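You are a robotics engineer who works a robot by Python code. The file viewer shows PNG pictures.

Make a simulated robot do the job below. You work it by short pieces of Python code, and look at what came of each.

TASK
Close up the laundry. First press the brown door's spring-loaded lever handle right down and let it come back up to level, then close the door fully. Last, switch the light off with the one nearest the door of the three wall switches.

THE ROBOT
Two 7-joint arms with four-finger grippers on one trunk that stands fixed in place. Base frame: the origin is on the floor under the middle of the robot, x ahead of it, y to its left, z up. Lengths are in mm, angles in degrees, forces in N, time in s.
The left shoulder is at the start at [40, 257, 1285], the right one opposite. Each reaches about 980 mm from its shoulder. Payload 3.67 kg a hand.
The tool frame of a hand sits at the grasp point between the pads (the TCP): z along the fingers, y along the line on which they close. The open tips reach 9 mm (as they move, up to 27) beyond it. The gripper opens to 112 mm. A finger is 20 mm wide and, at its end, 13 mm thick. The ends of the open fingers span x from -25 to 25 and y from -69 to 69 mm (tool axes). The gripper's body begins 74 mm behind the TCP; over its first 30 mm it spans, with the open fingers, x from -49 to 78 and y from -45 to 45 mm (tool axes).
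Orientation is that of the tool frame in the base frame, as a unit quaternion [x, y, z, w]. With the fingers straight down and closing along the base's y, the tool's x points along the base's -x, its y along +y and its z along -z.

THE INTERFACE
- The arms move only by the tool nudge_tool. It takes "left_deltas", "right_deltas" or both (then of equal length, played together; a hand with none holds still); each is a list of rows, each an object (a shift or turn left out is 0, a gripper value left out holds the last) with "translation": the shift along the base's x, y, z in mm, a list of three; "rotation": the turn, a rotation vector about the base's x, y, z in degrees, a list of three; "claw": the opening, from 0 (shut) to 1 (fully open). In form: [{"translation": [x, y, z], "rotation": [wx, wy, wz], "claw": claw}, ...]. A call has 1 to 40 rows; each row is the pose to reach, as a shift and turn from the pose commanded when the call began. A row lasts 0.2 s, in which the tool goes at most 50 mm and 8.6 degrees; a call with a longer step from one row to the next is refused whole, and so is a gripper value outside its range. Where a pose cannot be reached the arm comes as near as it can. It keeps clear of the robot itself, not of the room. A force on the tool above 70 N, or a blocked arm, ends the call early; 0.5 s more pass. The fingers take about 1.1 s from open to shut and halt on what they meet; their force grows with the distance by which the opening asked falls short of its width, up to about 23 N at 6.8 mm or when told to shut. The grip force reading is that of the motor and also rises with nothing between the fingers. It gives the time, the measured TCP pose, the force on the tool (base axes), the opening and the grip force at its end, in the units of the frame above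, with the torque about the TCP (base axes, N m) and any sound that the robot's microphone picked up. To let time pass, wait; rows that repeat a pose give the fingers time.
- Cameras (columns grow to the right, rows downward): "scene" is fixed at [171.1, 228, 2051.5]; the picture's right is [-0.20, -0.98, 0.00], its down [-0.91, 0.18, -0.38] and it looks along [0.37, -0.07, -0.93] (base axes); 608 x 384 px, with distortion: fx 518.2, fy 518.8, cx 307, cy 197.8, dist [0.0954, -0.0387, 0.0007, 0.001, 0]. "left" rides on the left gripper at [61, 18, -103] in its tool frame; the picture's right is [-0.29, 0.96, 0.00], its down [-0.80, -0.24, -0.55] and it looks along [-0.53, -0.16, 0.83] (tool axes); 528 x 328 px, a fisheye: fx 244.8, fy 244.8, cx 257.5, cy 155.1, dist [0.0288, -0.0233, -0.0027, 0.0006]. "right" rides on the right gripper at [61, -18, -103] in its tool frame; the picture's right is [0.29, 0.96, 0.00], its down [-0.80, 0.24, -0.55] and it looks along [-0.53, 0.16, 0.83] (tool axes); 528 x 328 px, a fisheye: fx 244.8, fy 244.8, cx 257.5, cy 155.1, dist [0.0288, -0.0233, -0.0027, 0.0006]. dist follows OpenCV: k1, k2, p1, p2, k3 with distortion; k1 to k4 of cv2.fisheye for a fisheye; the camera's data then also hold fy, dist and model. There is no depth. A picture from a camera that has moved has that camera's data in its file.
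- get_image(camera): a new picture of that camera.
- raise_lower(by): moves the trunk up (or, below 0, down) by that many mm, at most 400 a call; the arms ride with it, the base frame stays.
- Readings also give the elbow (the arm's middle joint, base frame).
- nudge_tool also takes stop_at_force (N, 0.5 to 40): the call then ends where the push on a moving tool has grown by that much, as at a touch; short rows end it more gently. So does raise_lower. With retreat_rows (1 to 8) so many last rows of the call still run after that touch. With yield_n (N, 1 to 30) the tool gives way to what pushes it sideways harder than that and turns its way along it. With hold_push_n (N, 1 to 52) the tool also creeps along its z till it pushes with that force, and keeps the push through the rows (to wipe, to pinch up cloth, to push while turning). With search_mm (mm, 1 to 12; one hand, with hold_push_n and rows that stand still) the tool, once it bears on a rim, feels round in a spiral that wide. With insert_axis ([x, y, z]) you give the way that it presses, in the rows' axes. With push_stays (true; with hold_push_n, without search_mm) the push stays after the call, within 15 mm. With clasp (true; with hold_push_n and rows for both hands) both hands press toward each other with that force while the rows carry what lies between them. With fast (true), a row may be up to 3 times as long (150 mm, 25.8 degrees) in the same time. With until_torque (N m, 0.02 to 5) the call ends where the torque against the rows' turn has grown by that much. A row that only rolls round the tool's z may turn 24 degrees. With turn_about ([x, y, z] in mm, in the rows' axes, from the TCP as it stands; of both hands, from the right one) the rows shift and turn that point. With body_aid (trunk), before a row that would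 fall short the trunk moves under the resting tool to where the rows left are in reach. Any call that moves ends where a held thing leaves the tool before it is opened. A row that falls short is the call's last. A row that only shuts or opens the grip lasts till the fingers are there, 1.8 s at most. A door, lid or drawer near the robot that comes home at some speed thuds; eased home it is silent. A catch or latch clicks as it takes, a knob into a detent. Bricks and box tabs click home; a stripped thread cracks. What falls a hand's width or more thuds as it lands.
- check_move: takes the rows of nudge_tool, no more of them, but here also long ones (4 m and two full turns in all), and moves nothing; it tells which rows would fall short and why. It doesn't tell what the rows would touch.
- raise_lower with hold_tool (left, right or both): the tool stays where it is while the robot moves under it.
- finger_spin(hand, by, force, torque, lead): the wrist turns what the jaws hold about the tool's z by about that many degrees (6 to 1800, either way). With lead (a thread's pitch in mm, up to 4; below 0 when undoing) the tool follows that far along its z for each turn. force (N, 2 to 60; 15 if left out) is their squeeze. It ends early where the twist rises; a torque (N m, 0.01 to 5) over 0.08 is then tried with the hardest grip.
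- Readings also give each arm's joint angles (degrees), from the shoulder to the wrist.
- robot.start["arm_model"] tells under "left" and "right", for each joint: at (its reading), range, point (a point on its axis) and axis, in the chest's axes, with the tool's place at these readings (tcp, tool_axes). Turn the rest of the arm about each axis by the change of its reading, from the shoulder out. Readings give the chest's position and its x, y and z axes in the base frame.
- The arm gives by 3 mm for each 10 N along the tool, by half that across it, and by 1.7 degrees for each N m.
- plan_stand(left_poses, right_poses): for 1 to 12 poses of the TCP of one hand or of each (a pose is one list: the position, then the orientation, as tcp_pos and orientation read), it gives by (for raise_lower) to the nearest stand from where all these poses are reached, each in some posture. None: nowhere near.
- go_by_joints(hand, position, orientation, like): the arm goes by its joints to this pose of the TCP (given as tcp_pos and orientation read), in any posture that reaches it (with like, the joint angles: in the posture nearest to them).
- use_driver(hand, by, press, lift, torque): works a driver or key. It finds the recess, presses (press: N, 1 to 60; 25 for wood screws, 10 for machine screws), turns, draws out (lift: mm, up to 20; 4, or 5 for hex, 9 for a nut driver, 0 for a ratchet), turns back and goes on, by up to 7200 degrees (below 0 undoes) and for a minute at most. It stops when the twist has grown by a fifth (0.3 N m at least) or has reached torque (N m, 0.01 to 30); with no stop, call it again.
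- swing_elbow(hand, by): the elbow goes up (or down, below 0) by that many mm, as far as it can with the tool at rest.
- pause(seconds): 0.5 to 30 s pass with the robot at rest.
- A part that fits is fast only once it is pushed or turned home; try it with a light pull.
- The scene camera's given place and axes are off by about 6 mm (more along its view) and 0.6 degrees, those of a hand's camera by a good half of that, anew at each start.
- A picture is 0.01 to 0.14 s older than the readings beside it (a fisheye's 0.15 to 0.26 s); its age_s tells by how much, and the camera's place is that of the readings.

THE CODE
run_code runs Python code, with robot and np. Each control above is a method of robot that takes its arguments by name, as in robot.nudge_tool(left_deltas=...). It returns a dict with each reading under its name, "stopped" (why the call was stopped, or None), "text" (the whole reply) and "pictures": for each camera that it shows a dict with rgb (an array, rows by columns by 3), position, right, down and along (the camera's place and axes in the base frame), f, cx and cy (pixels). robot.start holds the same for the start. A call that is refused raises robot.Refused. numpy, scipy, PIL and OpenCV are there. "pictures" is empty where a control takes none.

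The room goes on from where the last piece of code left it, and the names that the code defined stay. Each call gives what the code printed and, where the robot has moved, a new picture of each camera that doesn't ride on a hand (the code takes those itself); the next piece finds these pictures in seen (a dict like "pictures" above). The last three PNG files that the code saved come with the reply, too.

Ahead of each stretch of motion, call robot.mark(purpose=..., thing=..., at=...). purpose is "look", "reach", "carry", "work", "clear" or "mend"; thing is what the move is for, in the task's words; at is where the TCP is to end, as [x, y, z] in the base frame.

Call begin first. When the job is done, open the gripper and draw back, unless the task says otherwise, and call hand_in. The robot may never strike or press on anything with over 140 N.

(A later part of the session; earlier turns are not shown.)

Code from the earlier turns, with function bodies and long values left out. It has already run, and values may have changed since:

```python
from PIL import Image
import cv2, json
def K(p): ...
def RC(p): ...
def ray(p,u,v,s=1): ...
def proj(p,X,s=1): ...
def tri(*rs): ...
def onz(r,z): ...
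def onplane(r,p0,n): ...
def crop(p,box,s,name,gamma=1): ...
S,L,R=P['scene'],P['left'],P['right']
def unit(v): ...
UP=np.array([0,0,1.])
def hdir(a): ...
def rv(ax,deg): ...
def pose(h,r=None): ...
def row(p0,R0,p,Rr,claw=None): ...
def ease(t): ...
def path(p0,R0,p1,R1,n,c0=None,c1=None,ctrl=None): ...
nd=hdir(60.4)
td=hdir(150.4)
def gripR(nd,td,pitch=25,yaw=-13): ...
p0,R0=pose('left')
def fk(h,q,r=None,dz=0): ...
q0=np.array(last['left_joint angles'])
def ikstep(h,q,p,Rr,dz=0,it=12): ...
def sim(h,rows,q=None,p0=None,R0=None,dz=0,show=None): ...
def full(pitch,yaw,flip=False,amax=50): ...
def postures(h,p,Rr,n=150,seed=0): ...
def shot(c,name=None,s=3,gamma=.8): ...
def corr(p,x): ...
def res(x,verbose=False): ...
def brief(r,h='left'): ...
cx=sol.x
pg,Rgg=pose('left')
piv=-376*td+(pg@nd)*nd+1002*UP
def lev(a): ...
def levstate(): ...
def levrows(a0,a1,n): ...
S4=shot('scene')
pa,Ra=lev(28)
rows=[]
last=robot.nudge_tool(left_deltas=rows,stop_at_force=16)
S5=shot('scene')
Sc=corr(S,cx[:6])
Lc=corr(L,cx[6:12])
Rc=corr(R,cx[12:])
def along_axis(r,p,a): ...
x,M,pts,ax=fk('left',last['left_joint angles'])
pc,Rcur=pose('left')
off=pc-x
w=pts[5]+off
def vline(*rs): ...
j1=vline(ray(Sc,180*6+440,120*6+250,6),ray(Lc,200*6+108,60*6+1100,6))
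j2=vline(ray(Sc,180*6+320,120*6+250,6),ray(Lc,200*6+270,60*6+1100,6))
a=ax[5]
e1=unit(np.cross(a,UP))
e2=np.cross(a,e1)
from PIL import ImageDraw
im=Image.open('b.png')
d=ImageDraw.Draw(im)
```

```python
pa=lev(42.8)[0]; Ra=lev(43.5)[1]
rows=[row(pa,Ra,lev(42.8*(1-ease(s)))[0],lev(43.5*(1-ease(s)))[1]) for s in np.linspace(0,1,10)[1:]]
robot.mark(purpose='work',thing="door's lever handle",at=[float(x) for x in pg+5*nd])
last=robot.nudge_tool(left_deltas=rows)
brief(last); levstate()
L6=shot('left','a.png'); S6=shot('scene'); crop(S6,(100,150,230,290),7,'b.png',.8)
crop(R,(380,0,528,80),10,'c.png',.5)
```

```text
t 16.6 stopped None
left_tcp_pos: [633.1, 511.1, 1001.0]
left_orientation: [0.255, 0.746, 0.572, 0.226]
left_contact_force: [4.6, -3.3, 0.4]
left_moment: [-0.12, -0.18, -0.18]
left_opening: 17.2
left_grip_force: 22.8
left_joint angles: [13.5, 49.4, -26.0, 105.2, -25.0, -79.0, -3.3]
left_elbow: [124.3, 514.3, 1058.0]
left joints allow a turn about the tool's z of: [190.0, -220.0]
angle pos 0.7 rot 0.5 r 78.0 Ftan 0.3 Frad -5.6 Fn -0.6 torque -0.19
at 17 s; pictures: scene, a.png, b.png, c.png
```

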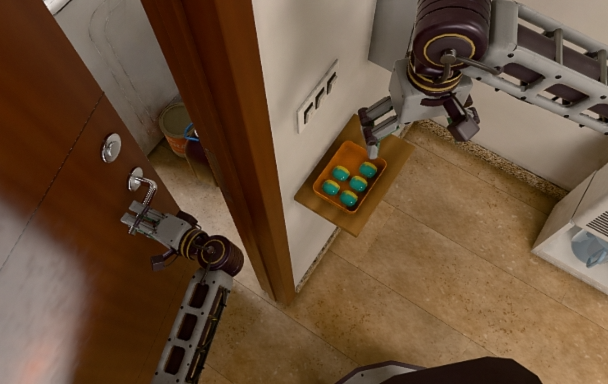

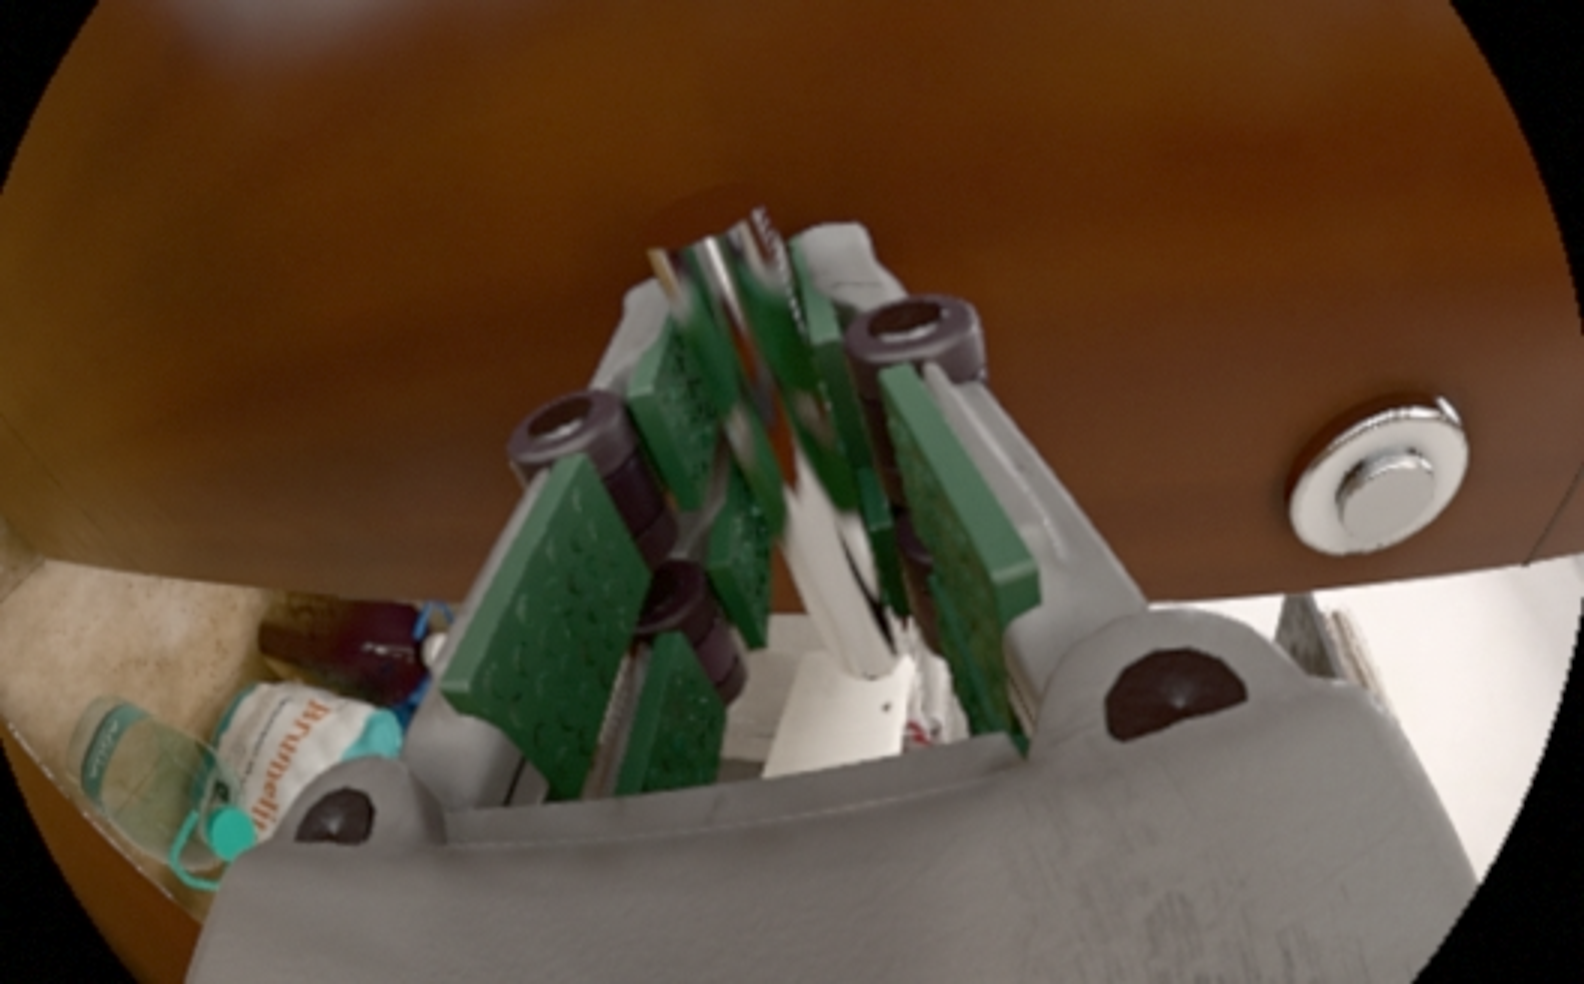

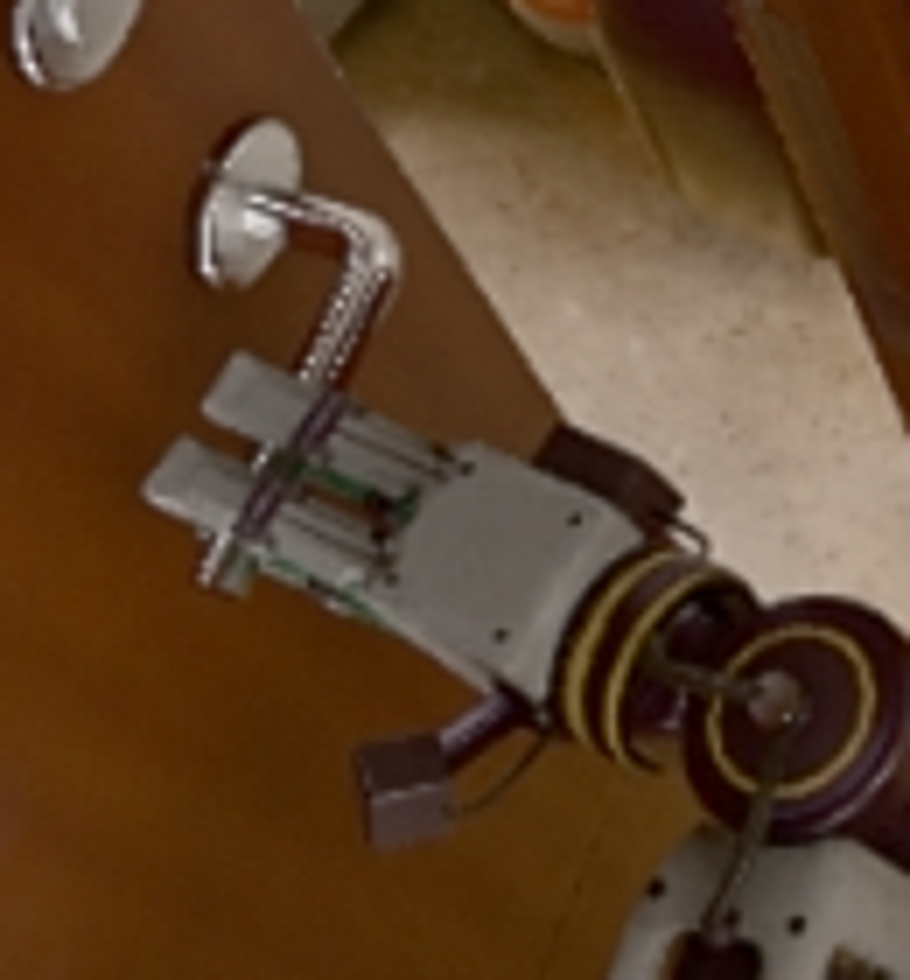

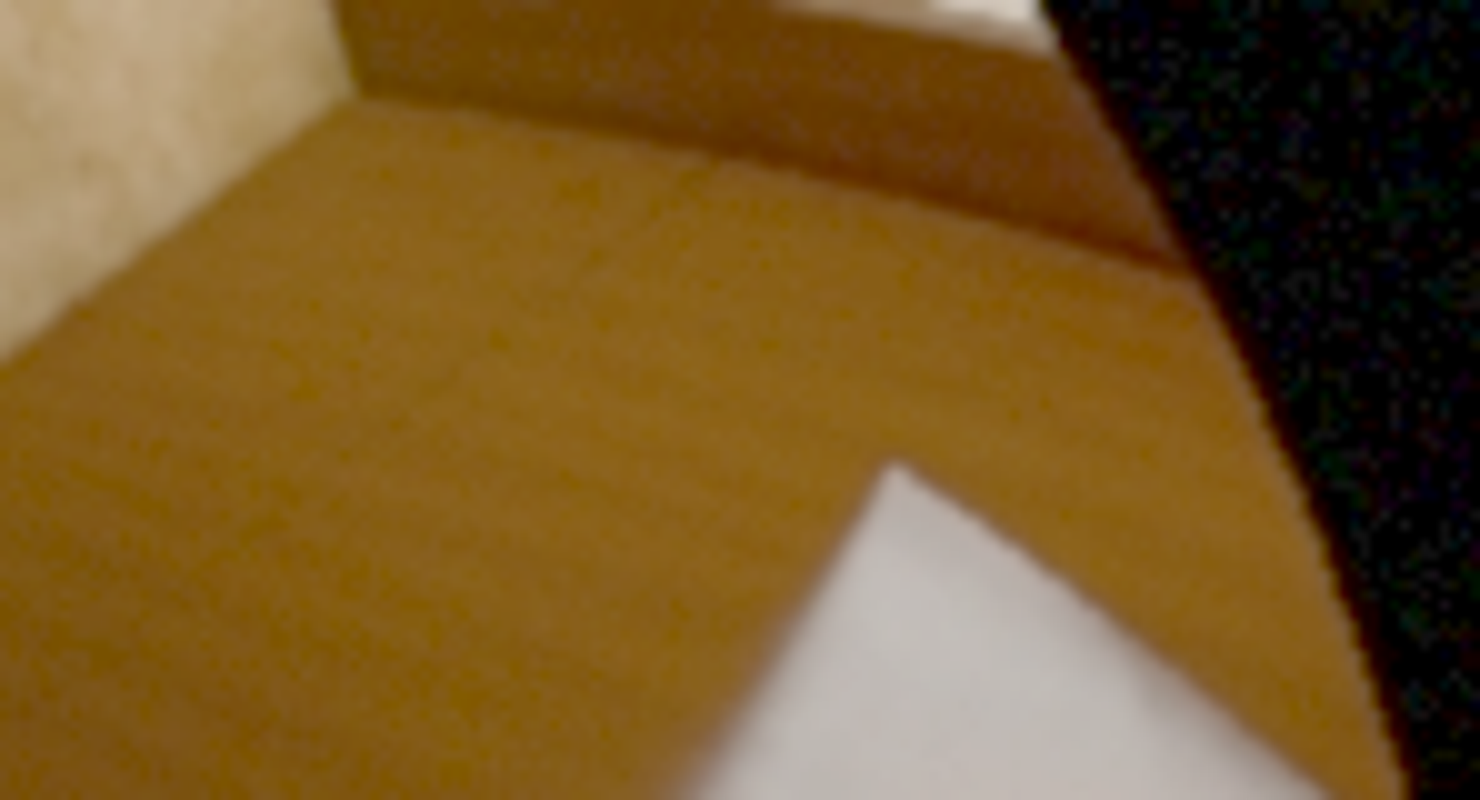

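```python
for cam,qs in [(Sc,[(660,810),(620,915),(520,1150)]),(Lc,[(877,281),(955,0)]),(Rc,[(978,236),(1247,28)])]:
    for q in qs:
        X=onz(ray(cam,*q,3),8); print(X.round(0),round(X@td),round(X@nd))
H=445*td+850*nd
pd0,Rd0=pose('left')
def door(a):
    q=rv(UP,-a); return H+q.apply(pd0-H), q*Rd0
rows=[]
for s in np.linspace(0,1,17)[1:]:
    p,Rr=door(12.5*ease(s)); rows.append(row(pd0,Rd0,p-td*min(1,4*s),Rr))
chk=robot.check_move(left_deltas=rows+[row(pd0,Rd0,*door(17))])['text']; print(chk)
if chk=='every row is in reach':
    robot.mark(purpose='work',thing="brown door",at=[float(x) for x in door(12.5)[0]])
    last=robot.nudge_tool(left_deltas=rows,yield_n=8)
    brief(last); print(door(12.5)[0],np.degrees((pose('left')[1]*Rd0.inv()).as_rotvec()))
    L7=shot('left','a.png',gamma=.6); S7=shot('scene'); crop(S7,(100,60,330,384),4,'b.png',.6)
```

```text
[774. 484.   8.] -434 803
[646. 553.   8.] -289 800
[388. 705.   8.] 11 805
[779. 484.   8.] -438 806
[261. 770.   8.] 154 798
[715. 521.   8.] -364 806
[ 22. 924.   8.] 437 814
every row is in reach
t 20.2 stopped None
left_tcp_pos: [520.7, 392.7, 1001.4]
left_orientation: [0.334, 0.714, 0.546, 0.286]
left_contact_force: [-1.2, 1.1, -0.7]
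left_moment: [-0.06, -0.02, -0.24]
left_opening: 17.2
left_grip_force: 23.0
left_joint angles: [-3.1, 55.9, -28.4, 129.7, -31.5, -84.9, 0.2]
left_elbow: [55.9, 539.9, 1072.8]
left joints allow a turn about the tool's z of: [190.0, -210.0]
[ 521.957  391.812 1001.   ] [  0.168  -0.02  -12.312]
at 20 s; pictures: scene, a.png, b.png
```

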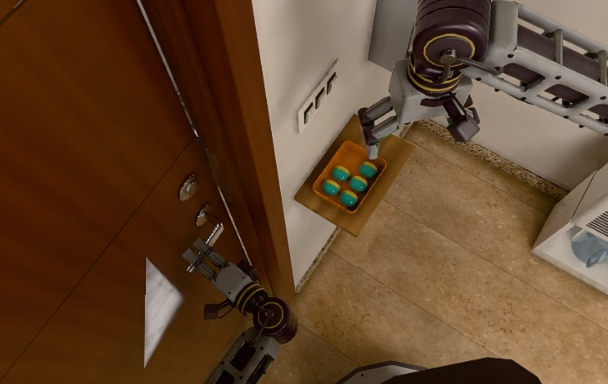

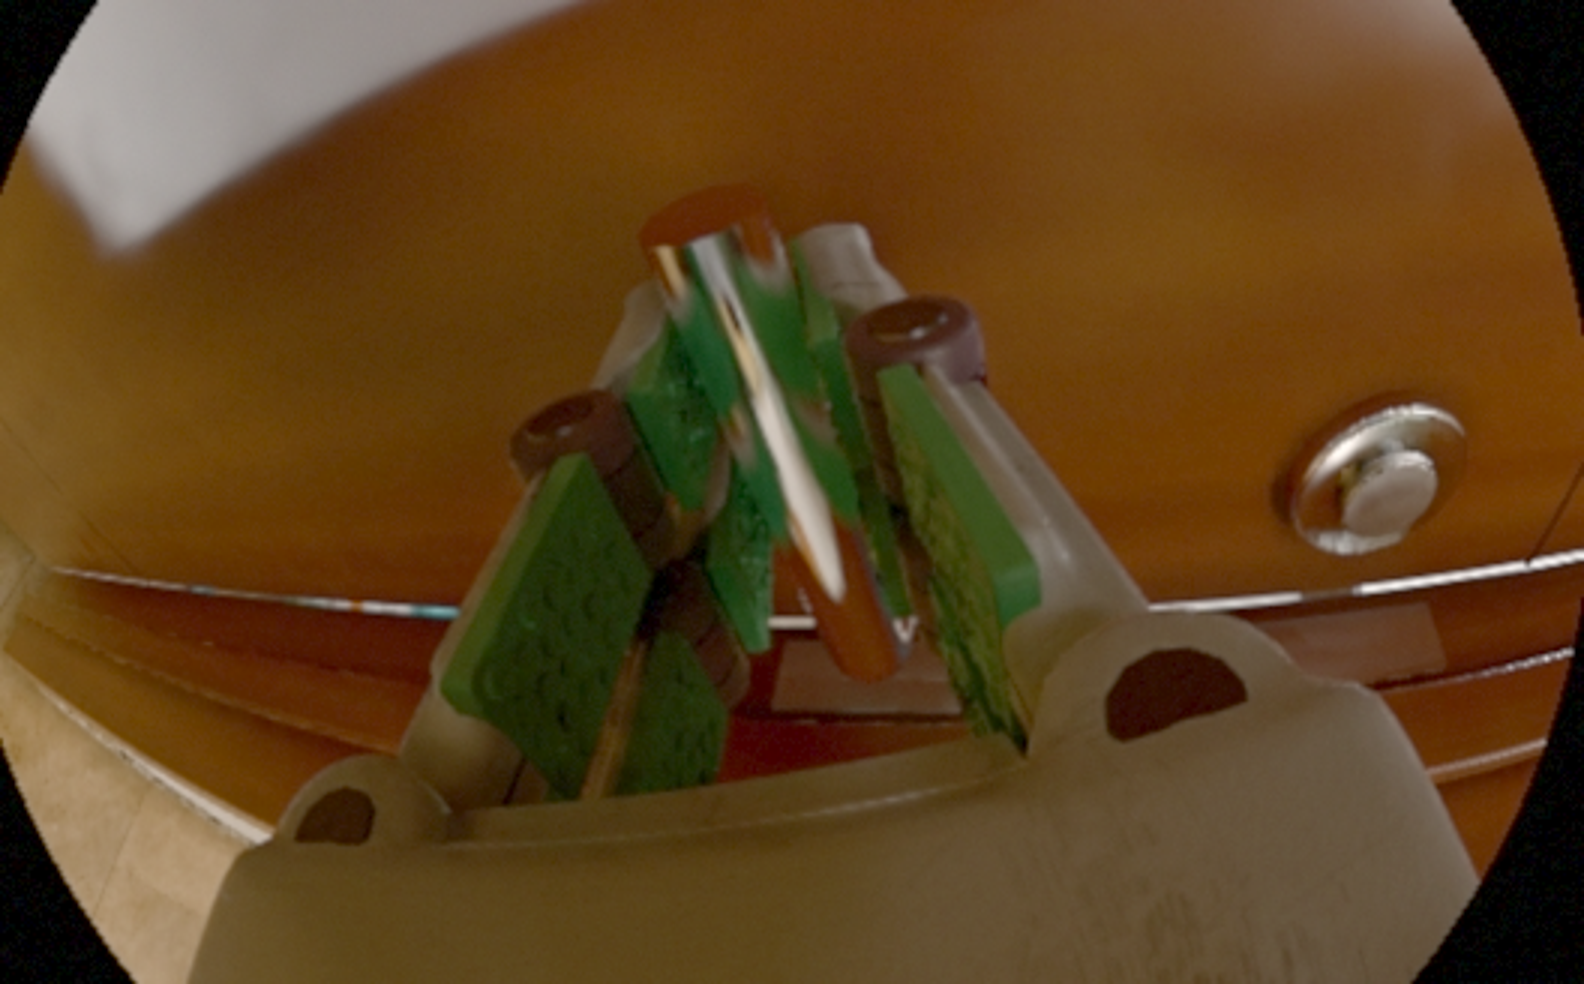

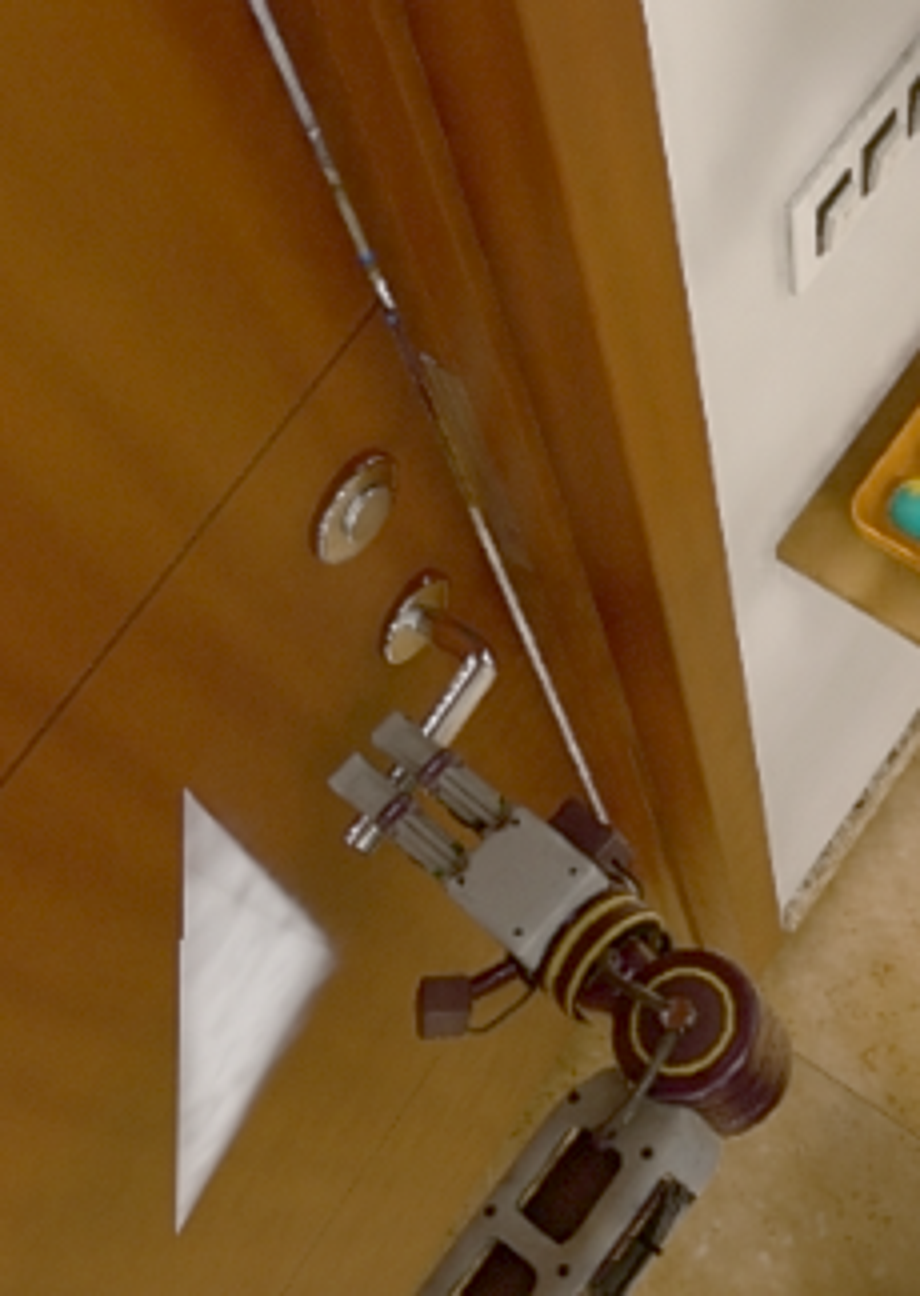

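```python
pa,Ra=door(12.5)
rows=[row(pa,Ra,*door(a)) for a in np.linspace(12.5,17.3,15)[1:]]
robot.mark(purpose='work',thing="brown door",at=[float(x) for x in door(16)[0]])
last=robot.nudge_tool(left_deltas=rows,stop_at_force=22)
def doorang():
    p=pose('left')[0]; a=(pd0-H); b=(p-H); return np.degrees(np.arctan2(a[1],a[0])-np.arctan2(b[1],b[0]))
brief(last); print(doorang())
L8=shot('left','a.png',gamma=.6); S8=shot('scene'); crop(S8,(100,60,330,384),4,'b.png',.6)
```

```text
t 22.0 stopped stopped in row 7 (left hand): the force on the tool passed its limit at 85 N (the readings are from after the stop); the commanded pose is now the measured one
left_tcp_pos: [503.4, 378.7, 1000.3]
left_orientation: [0.346, 0.712, 0.537, 0.291]
left_contact_force: [-1.1, 2.9, -0.5]
left_moment: [-0.09, 0.12, -0.05]
left_opening: 17.2
left_grip_force: 22.3
left_joint angles: [-5.1, 56.5, -29.0, 132.7, -32.4, -85.8, 0.3]
left_elbow: [50.5, 541.7, 1073.2]
left joints allow a turn about the tool's z of: [190.0, -210.0]
heard: thud
stops so far: 1, the hardest at 85 N
stopped in row 7 (left hand): the force on the tool passed its limit at 85 N (the readings are from after the stop); the commanded pose is now the measured one
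14.235085472539403
at 22 s; hardest force stop 85 N; pictures: scene, a.png, b.png
```

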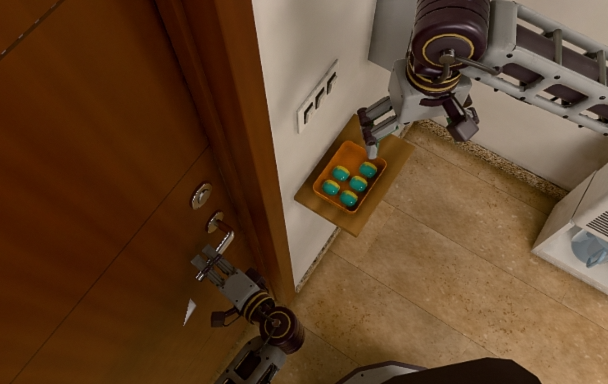

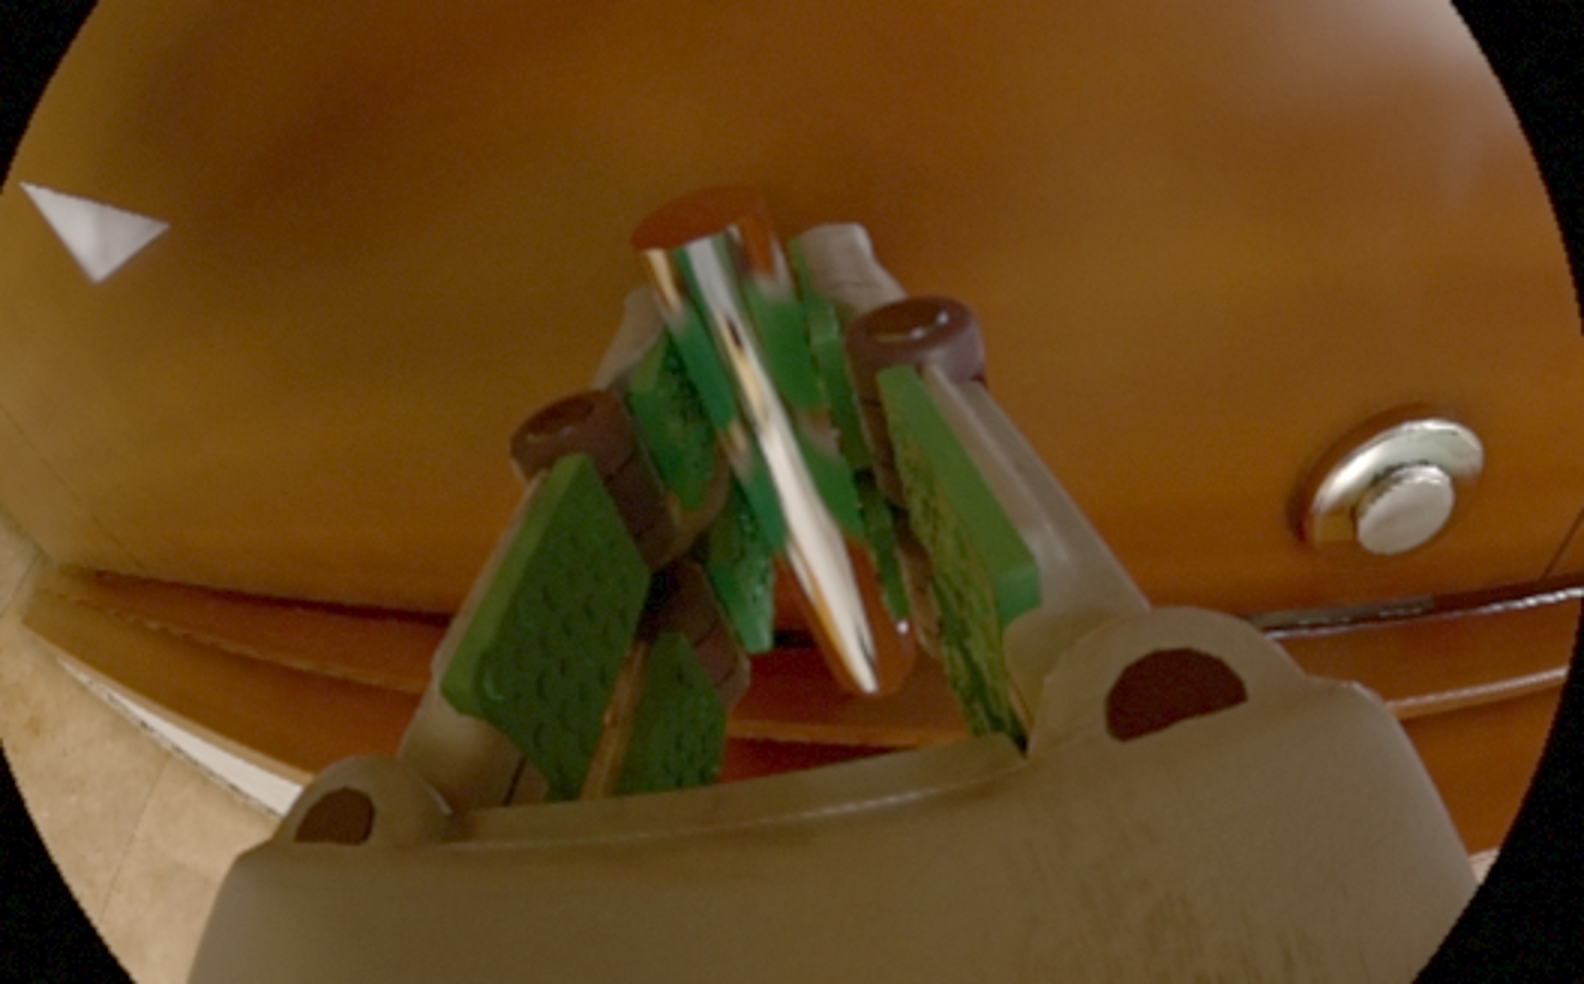

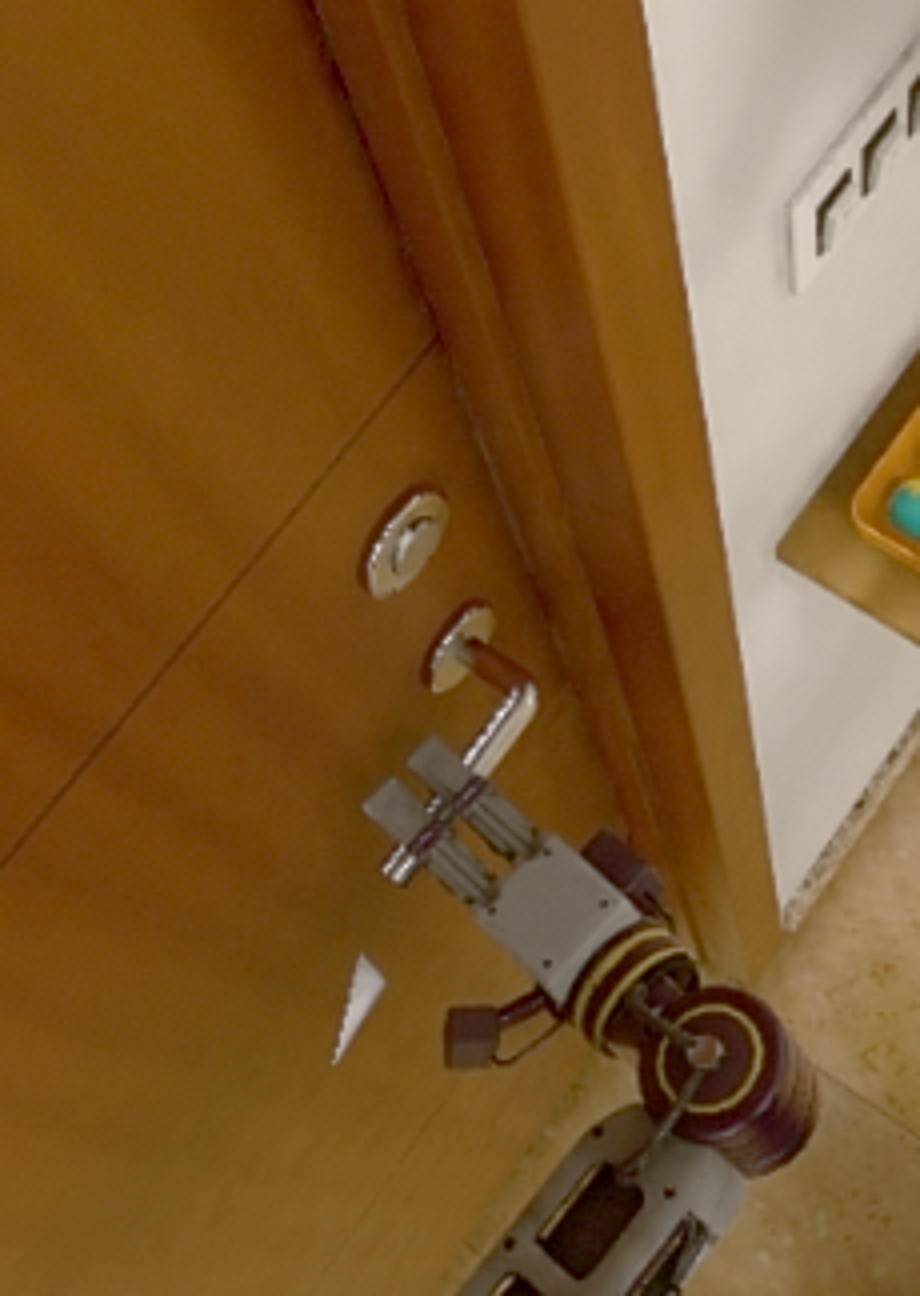

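```python
def avg(c,n=6):
    ps=[robot.get_image(camera=c)['pictures'][c] for i in range(n)]
    p=dict(ps[-1]); p['rgb']=np.mean([q['rgb'] for q in ps],0); return p
L8=avg('left'); S8=avg('scene'); R8=avg('right')
crop(L8,(400,120,528,260),9,'a.png',.55); crop(S8,(170,100,270,250),9,'b.png',.5); crop(R8,(260,0,528,260),5,'c.png',.55)
nw=hdir(44.6); tw=hdir(134.6)
for nme,q in [('lock0',(341,446,3)),('lock7',(400+356,240+509,4)),('lock8',(400+407,240+544,4))]:
    X=onz(ray(Sc,*q),1145); b=X-H; print(nme,X,X@nw,np.degrees(np.arctan2(b[1],b[0])),np.linalg.norm(b[:2]))
for nme,qs in [('0',[(319,281,3),(0,825,3)]),('7',[(400+378,240+305,4),(400,240+785,4)]),('8',[(400+437,240+338,4),(400,240+868,4),(0,380,1)])]:
    X=[onz(ray(Sc,*q),1244.5) for q in qs]; d=X[-1]-X[0]; print(nme,X[0],X[0]@nw,X[0]@tw,np.degrees(np.arctan2(d[1],d[0])))
X=[onz(ray(Sc,*q,3),0) for q in [(888,880),(1205,410)]]; d=X[0]-X[1]; print('wall',np.degrees(np.arctan2(d[1],d[0])))
X=[onz(ray(Sc,*q,3),890) for q in [(1072,710),(1245,438)]]; d=X[0]-X[1]; print('shelf',np.degrees(np.arctan2(d[1],d[0])))
X=[onz(ray(Sc,*q,3),890) for q in [(882,596),(1066,342)]]; d=X[0]-X[1]; print('shelf',np.degrees(np.arctan2(d[1],d[0])))
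print(np.r_[j1,0]@nw,np.r_[j1,0]@tw,np.r_[j2,0]@nw,np.r_[j2,0]@tw)
```

```text
lock0 [ 723.917  511.617 1145.   ] 874.6811867389061 -32.91376107241476 823.1100087547185
lock7 [ 613.046  378.201 1145.   ] 702.0599687882383 -45.02728527948231 820.8056238509181
lock8 [ 590.248  356.73  1145.   ] 670.750781461491 -47.213828458557735 820.4792848832616
0 [ 779.117  486.072 1244.5  ] 896.0490178907332 -200.96340019984922 149.9525984404769
7 [ 661.03   341.167 1244.5  ] 710.2224074023436 -221.22466387113 137.60329051887183
8 [ 639.589  317.881 1244.5  ] 678.605126881569 -222.74975015635974 133.6650257548208
wall 135.10174133734176
shelf 136.0019991882995
shelf 135.14098090762363
587.3114421155042 -232.10960756660032 645.1519702031637 -236.10036801621413
at 22 s; pictures: a.png, b.png, c.png
```

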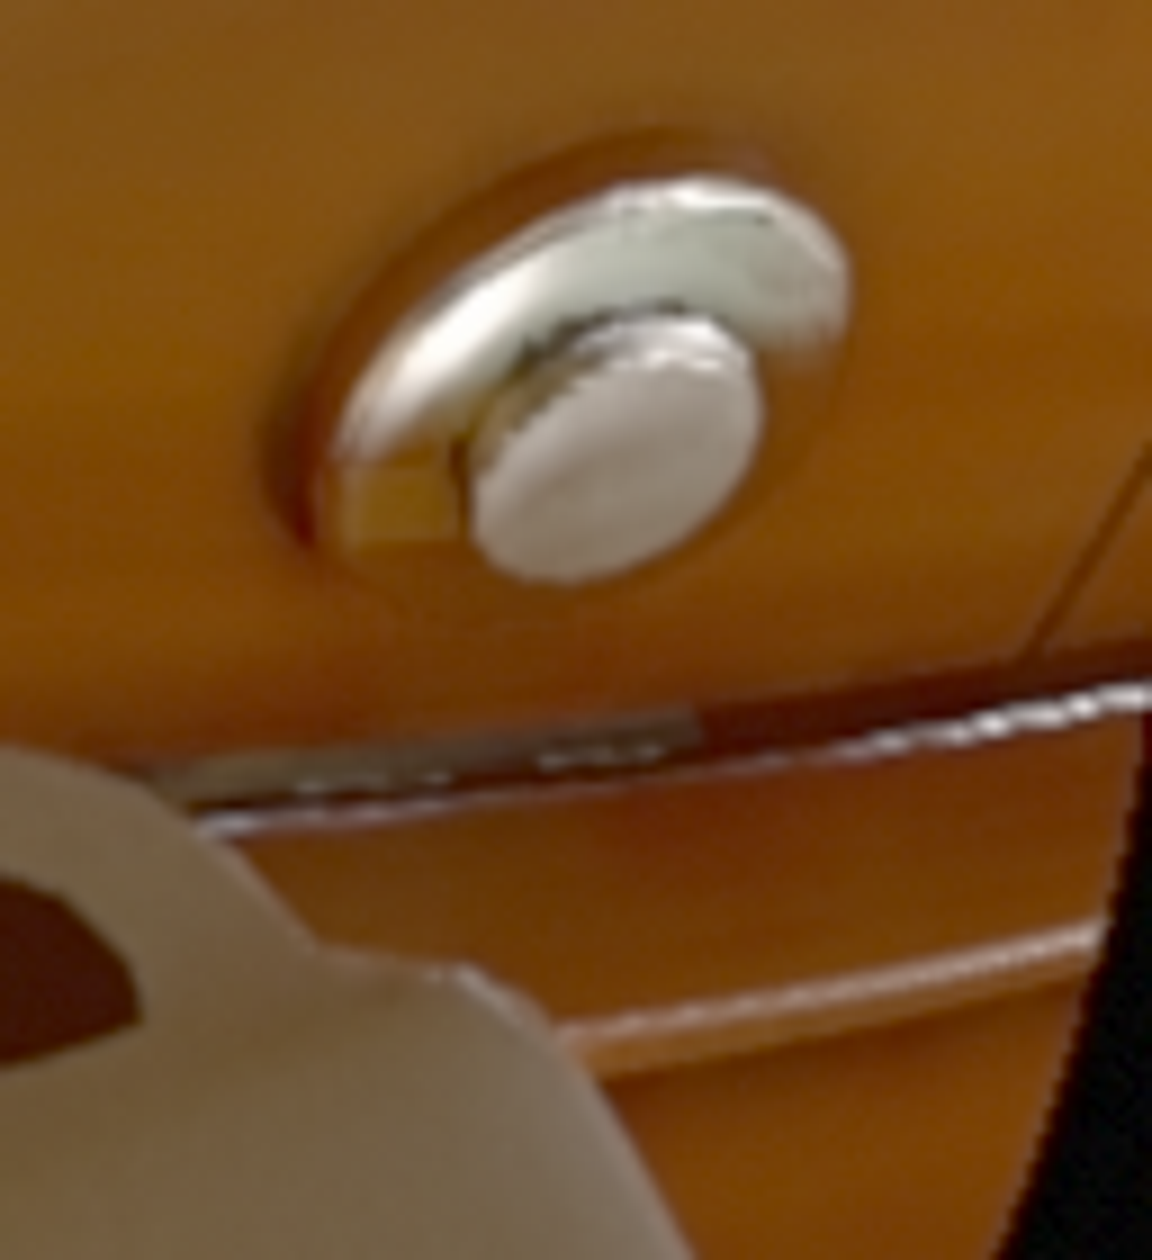

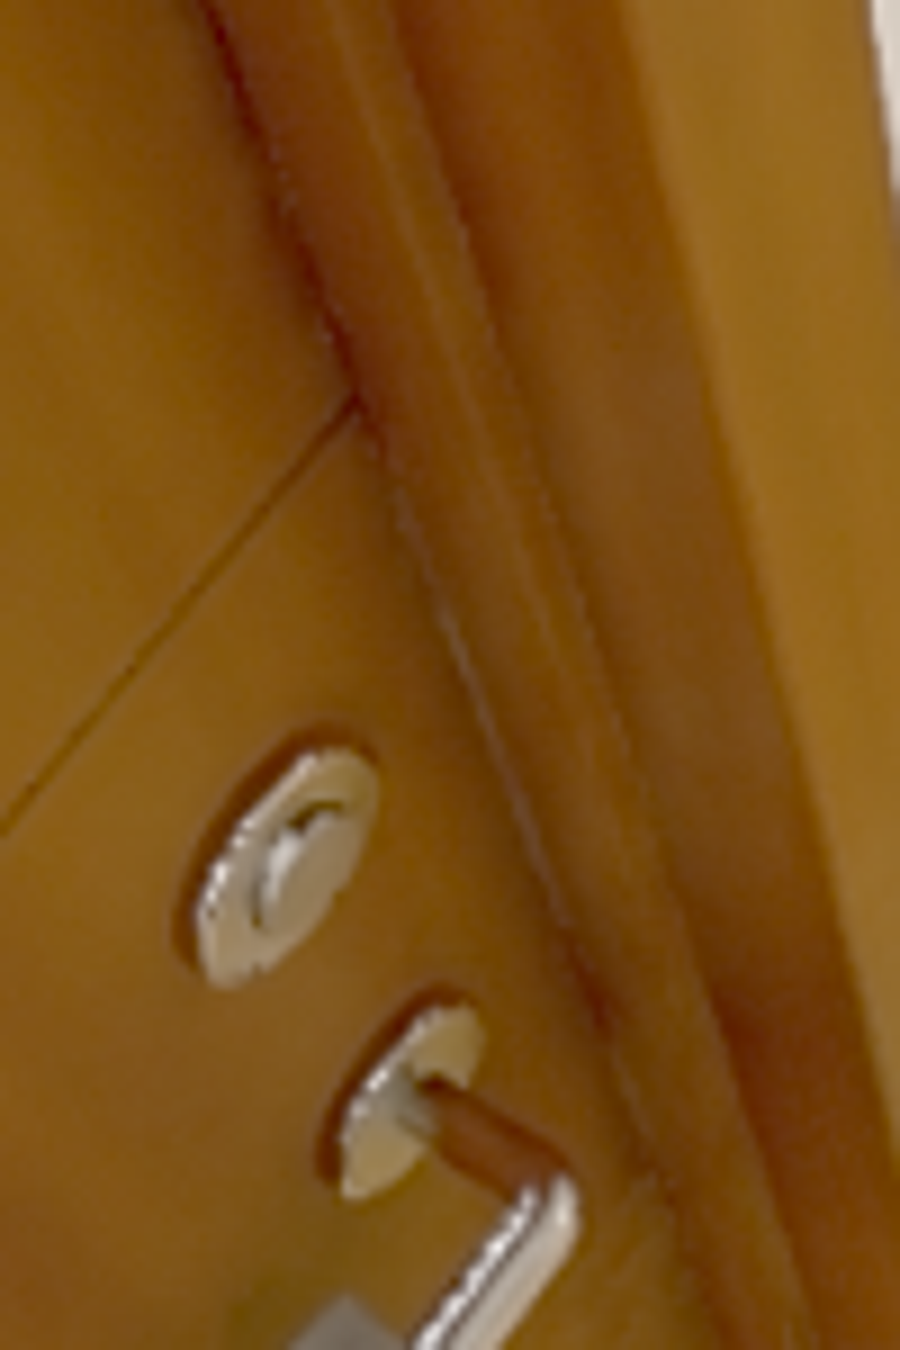

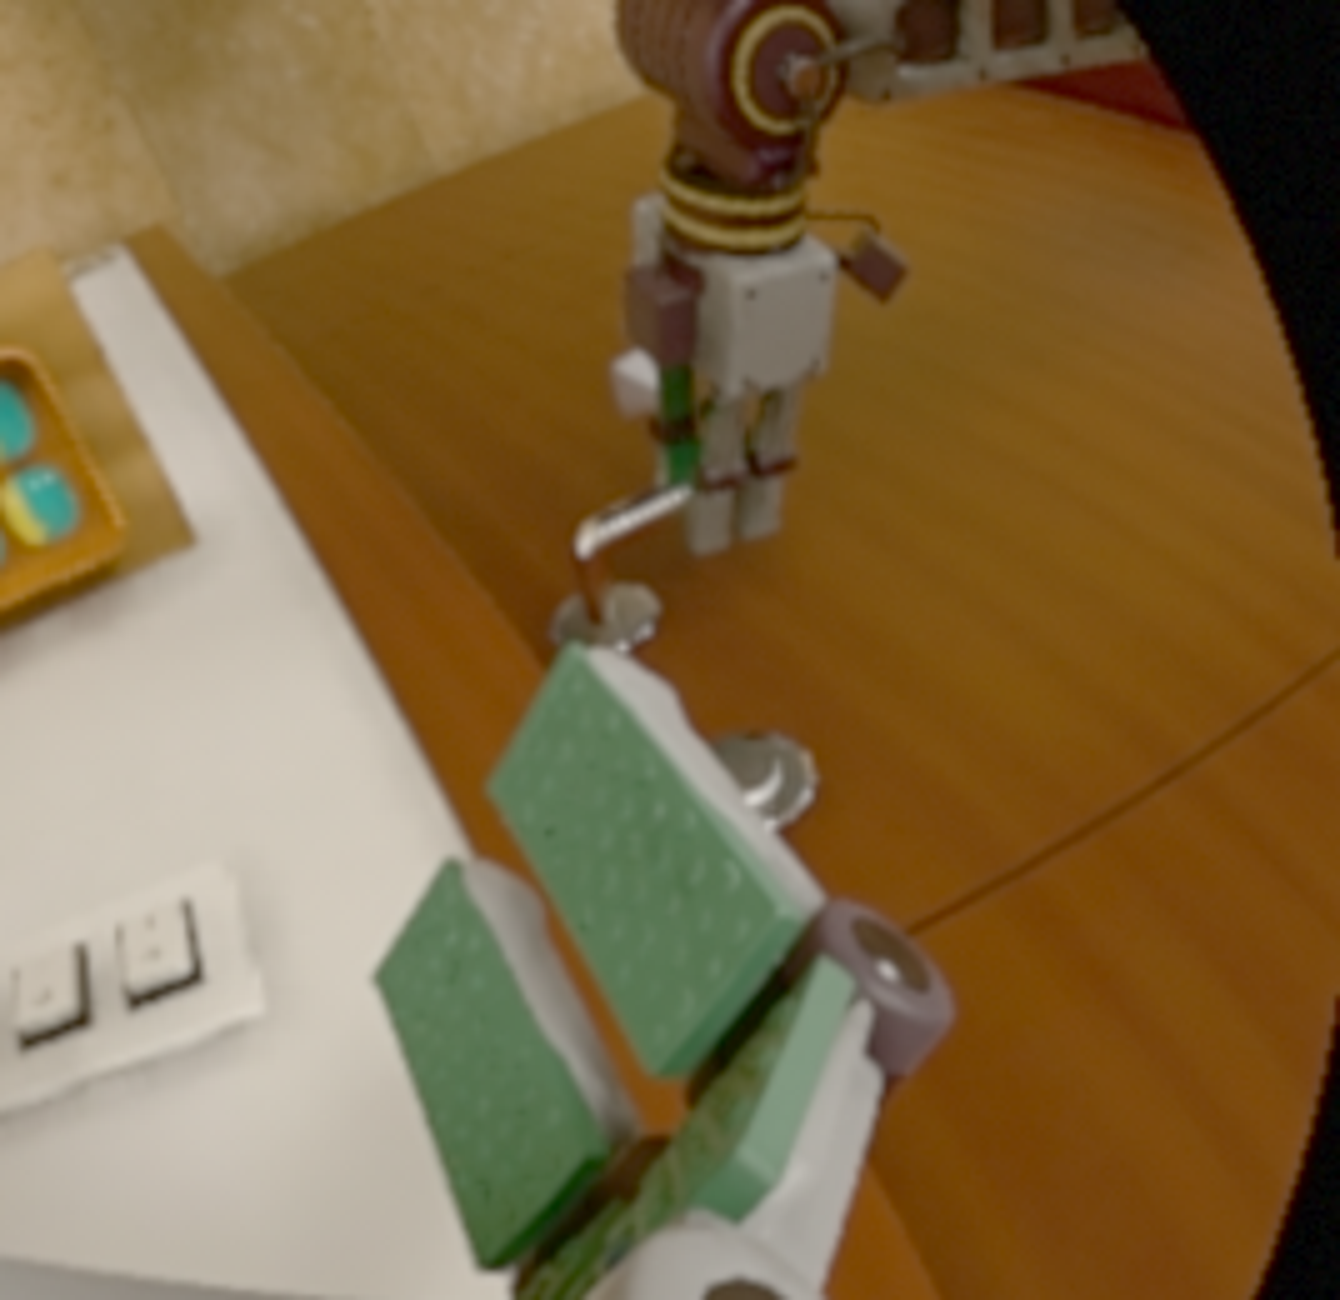

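```python
nw=hdir(45.2); tw=hdir(135.2)
pc,Rcur=pose('left'); dcl=unit(np.cross(-UP,pc-H))
def shift(A,B,box=(185,178,218,210)):
    g=lambda p: cv2.cvtColor(p['rgb'].astype(np.float32),cv2.COLOR_RGB2GRAY)[box[1]:box[3],box[0]:box[2]]
    W=np.eye(2,3,dtype=np.float32)
    _,W=cv2.findTransformECC(g(A),g(B),W,cv2.MOTION_TRANSLATION,(3,100,1e-6),None,3); return W[:,2]
robot.mark(purpose='work',thing="brown door",at=[float(x) for x in pc+4*dcl])
last=robot.nudge_tool(left_deltas=[{'translation':[float(x) for x in dcl*s]} for s in np.arange(1,11)*1.0],stop_at_force=14)
brief(last); print(doorang(),(pose('left')[0]-pc)@dcl,np.array(last['left_contact_force'])@dcl)
L9=avg('left',3); S9=avg('scene',3); print('lock shift px',shift(S8,S9))
crop(L9,(400,120,528,260),9,'a.png',.55)
```

```text
t 24.2 stopped None
left_tcp_pos: [499.4, 375.6, 998.9]
left_orientation: [0.347, 0.71, 0.539, 0.291]
left_contact_force: [8.4, 6.0, 4.3]
left_moment: [0.07, 0.01, 0.12]
left_opening: 17.2
left_grip_force: 22.5
left_joint angles: [-5.7, 56.5, -29.5, 133.3, -33.4, -86.3, 0.5]
left_elbow: [48.7, 539.2, 1074.4]
left joints allow a turn about the tool's z of: [190.0, -210.0]
stops so far: 1, the hardest at 85 N
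14.623220384851782 5.059401807567139 -10.303518993291558
lock shift px [2.708 2.04 ]
at 24 s; pictures: scene, a.png
```

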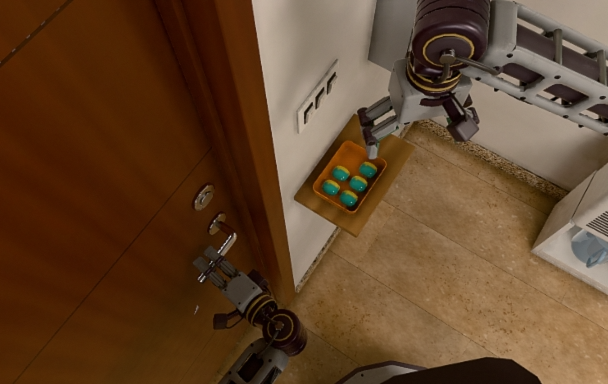

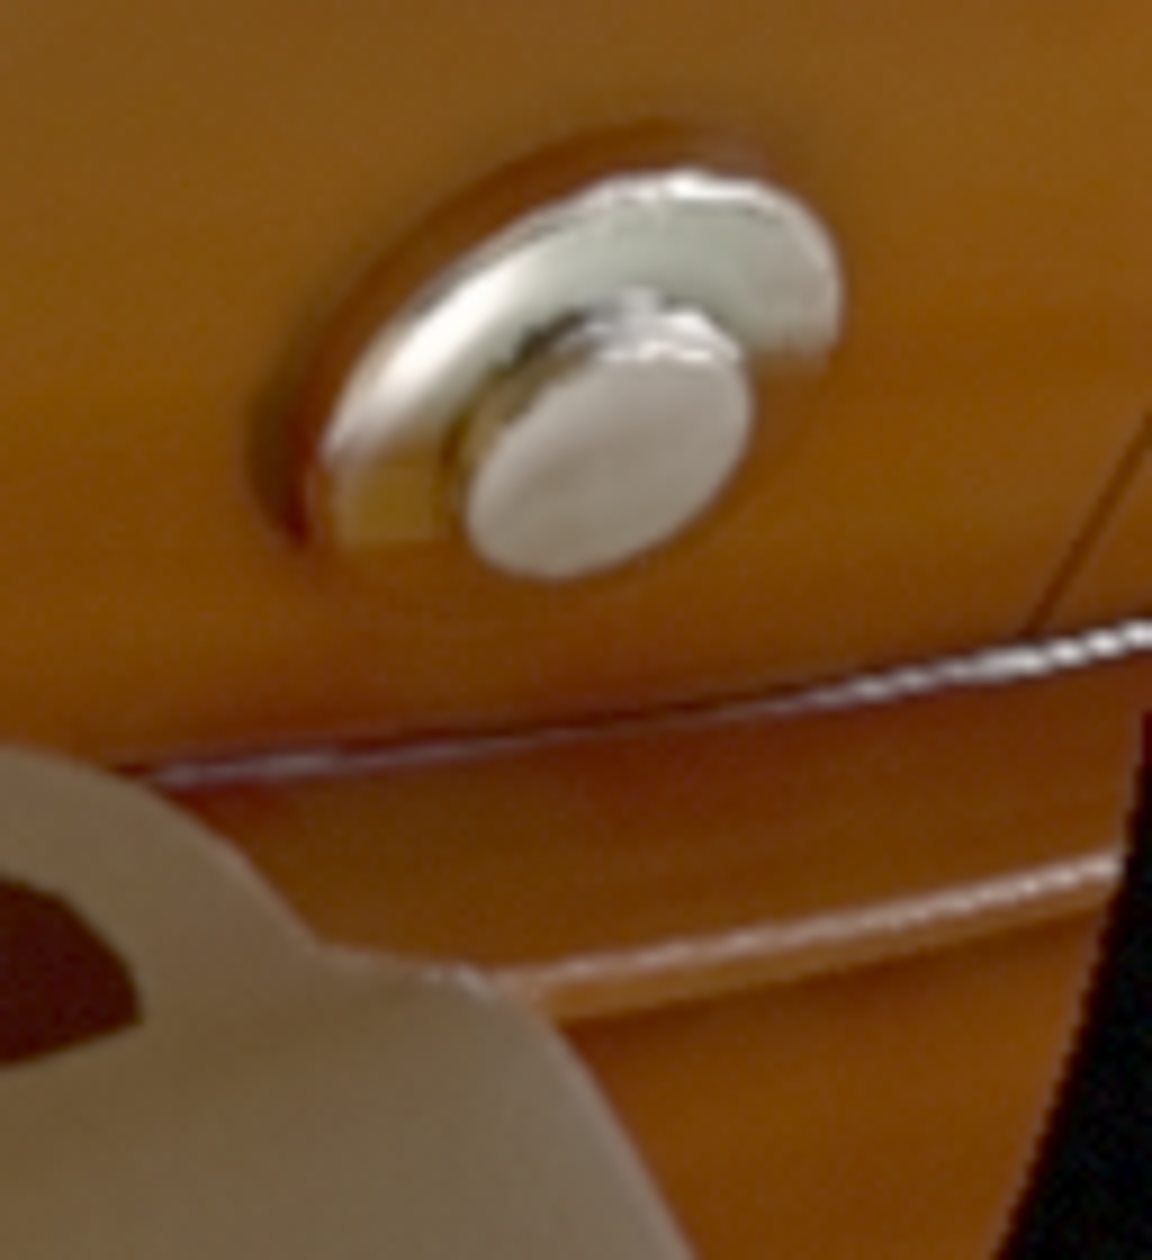

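```python
last=robot.nudge_tool(left_deltas=[{'translation':[float(x) for x in dcl*s]} for s in np.arange(1,6)*0.9],stop_at_force=16)
brief(last); print(doorang(),(pose('left')[0]-pc)@dcl,np.array(last['left_contact_force'])@dcl)
L10=avg('left',3); S10=avg('scene',3); print('lock shift px',shift(S9,S10))
crop(L10,(400,120,528,260),9,'a.png',.55)
```

```text
t 25.6 stopped None
left_tcp_pos: [499.3, 375.5, 998.9]
left_orientation: [0.344, 0.71, 0.541, 0.291]
left_contact_force: [17.5, 10.4, 2.2]
left_moment: [-0.02, 0.05, 0.12]
left_opening: 17.2
left_grip_force: 22.4
left_joint angles: [-5.7, 56.3, -29.6, 133.5, -33.9, -86.8, 0.4]
left_elbow: [49.4, 539.5, 1075.5]
left joints allow a turn about the tool's z of: [190.0, -210.0]
stops so far: 1, the hardest at 85 N
14.63400275824181 5.20005853522393 -20.142974205712502
lock shift px [ 0.006 -0.002]
at 26 s; pictures: scene, a.png
```

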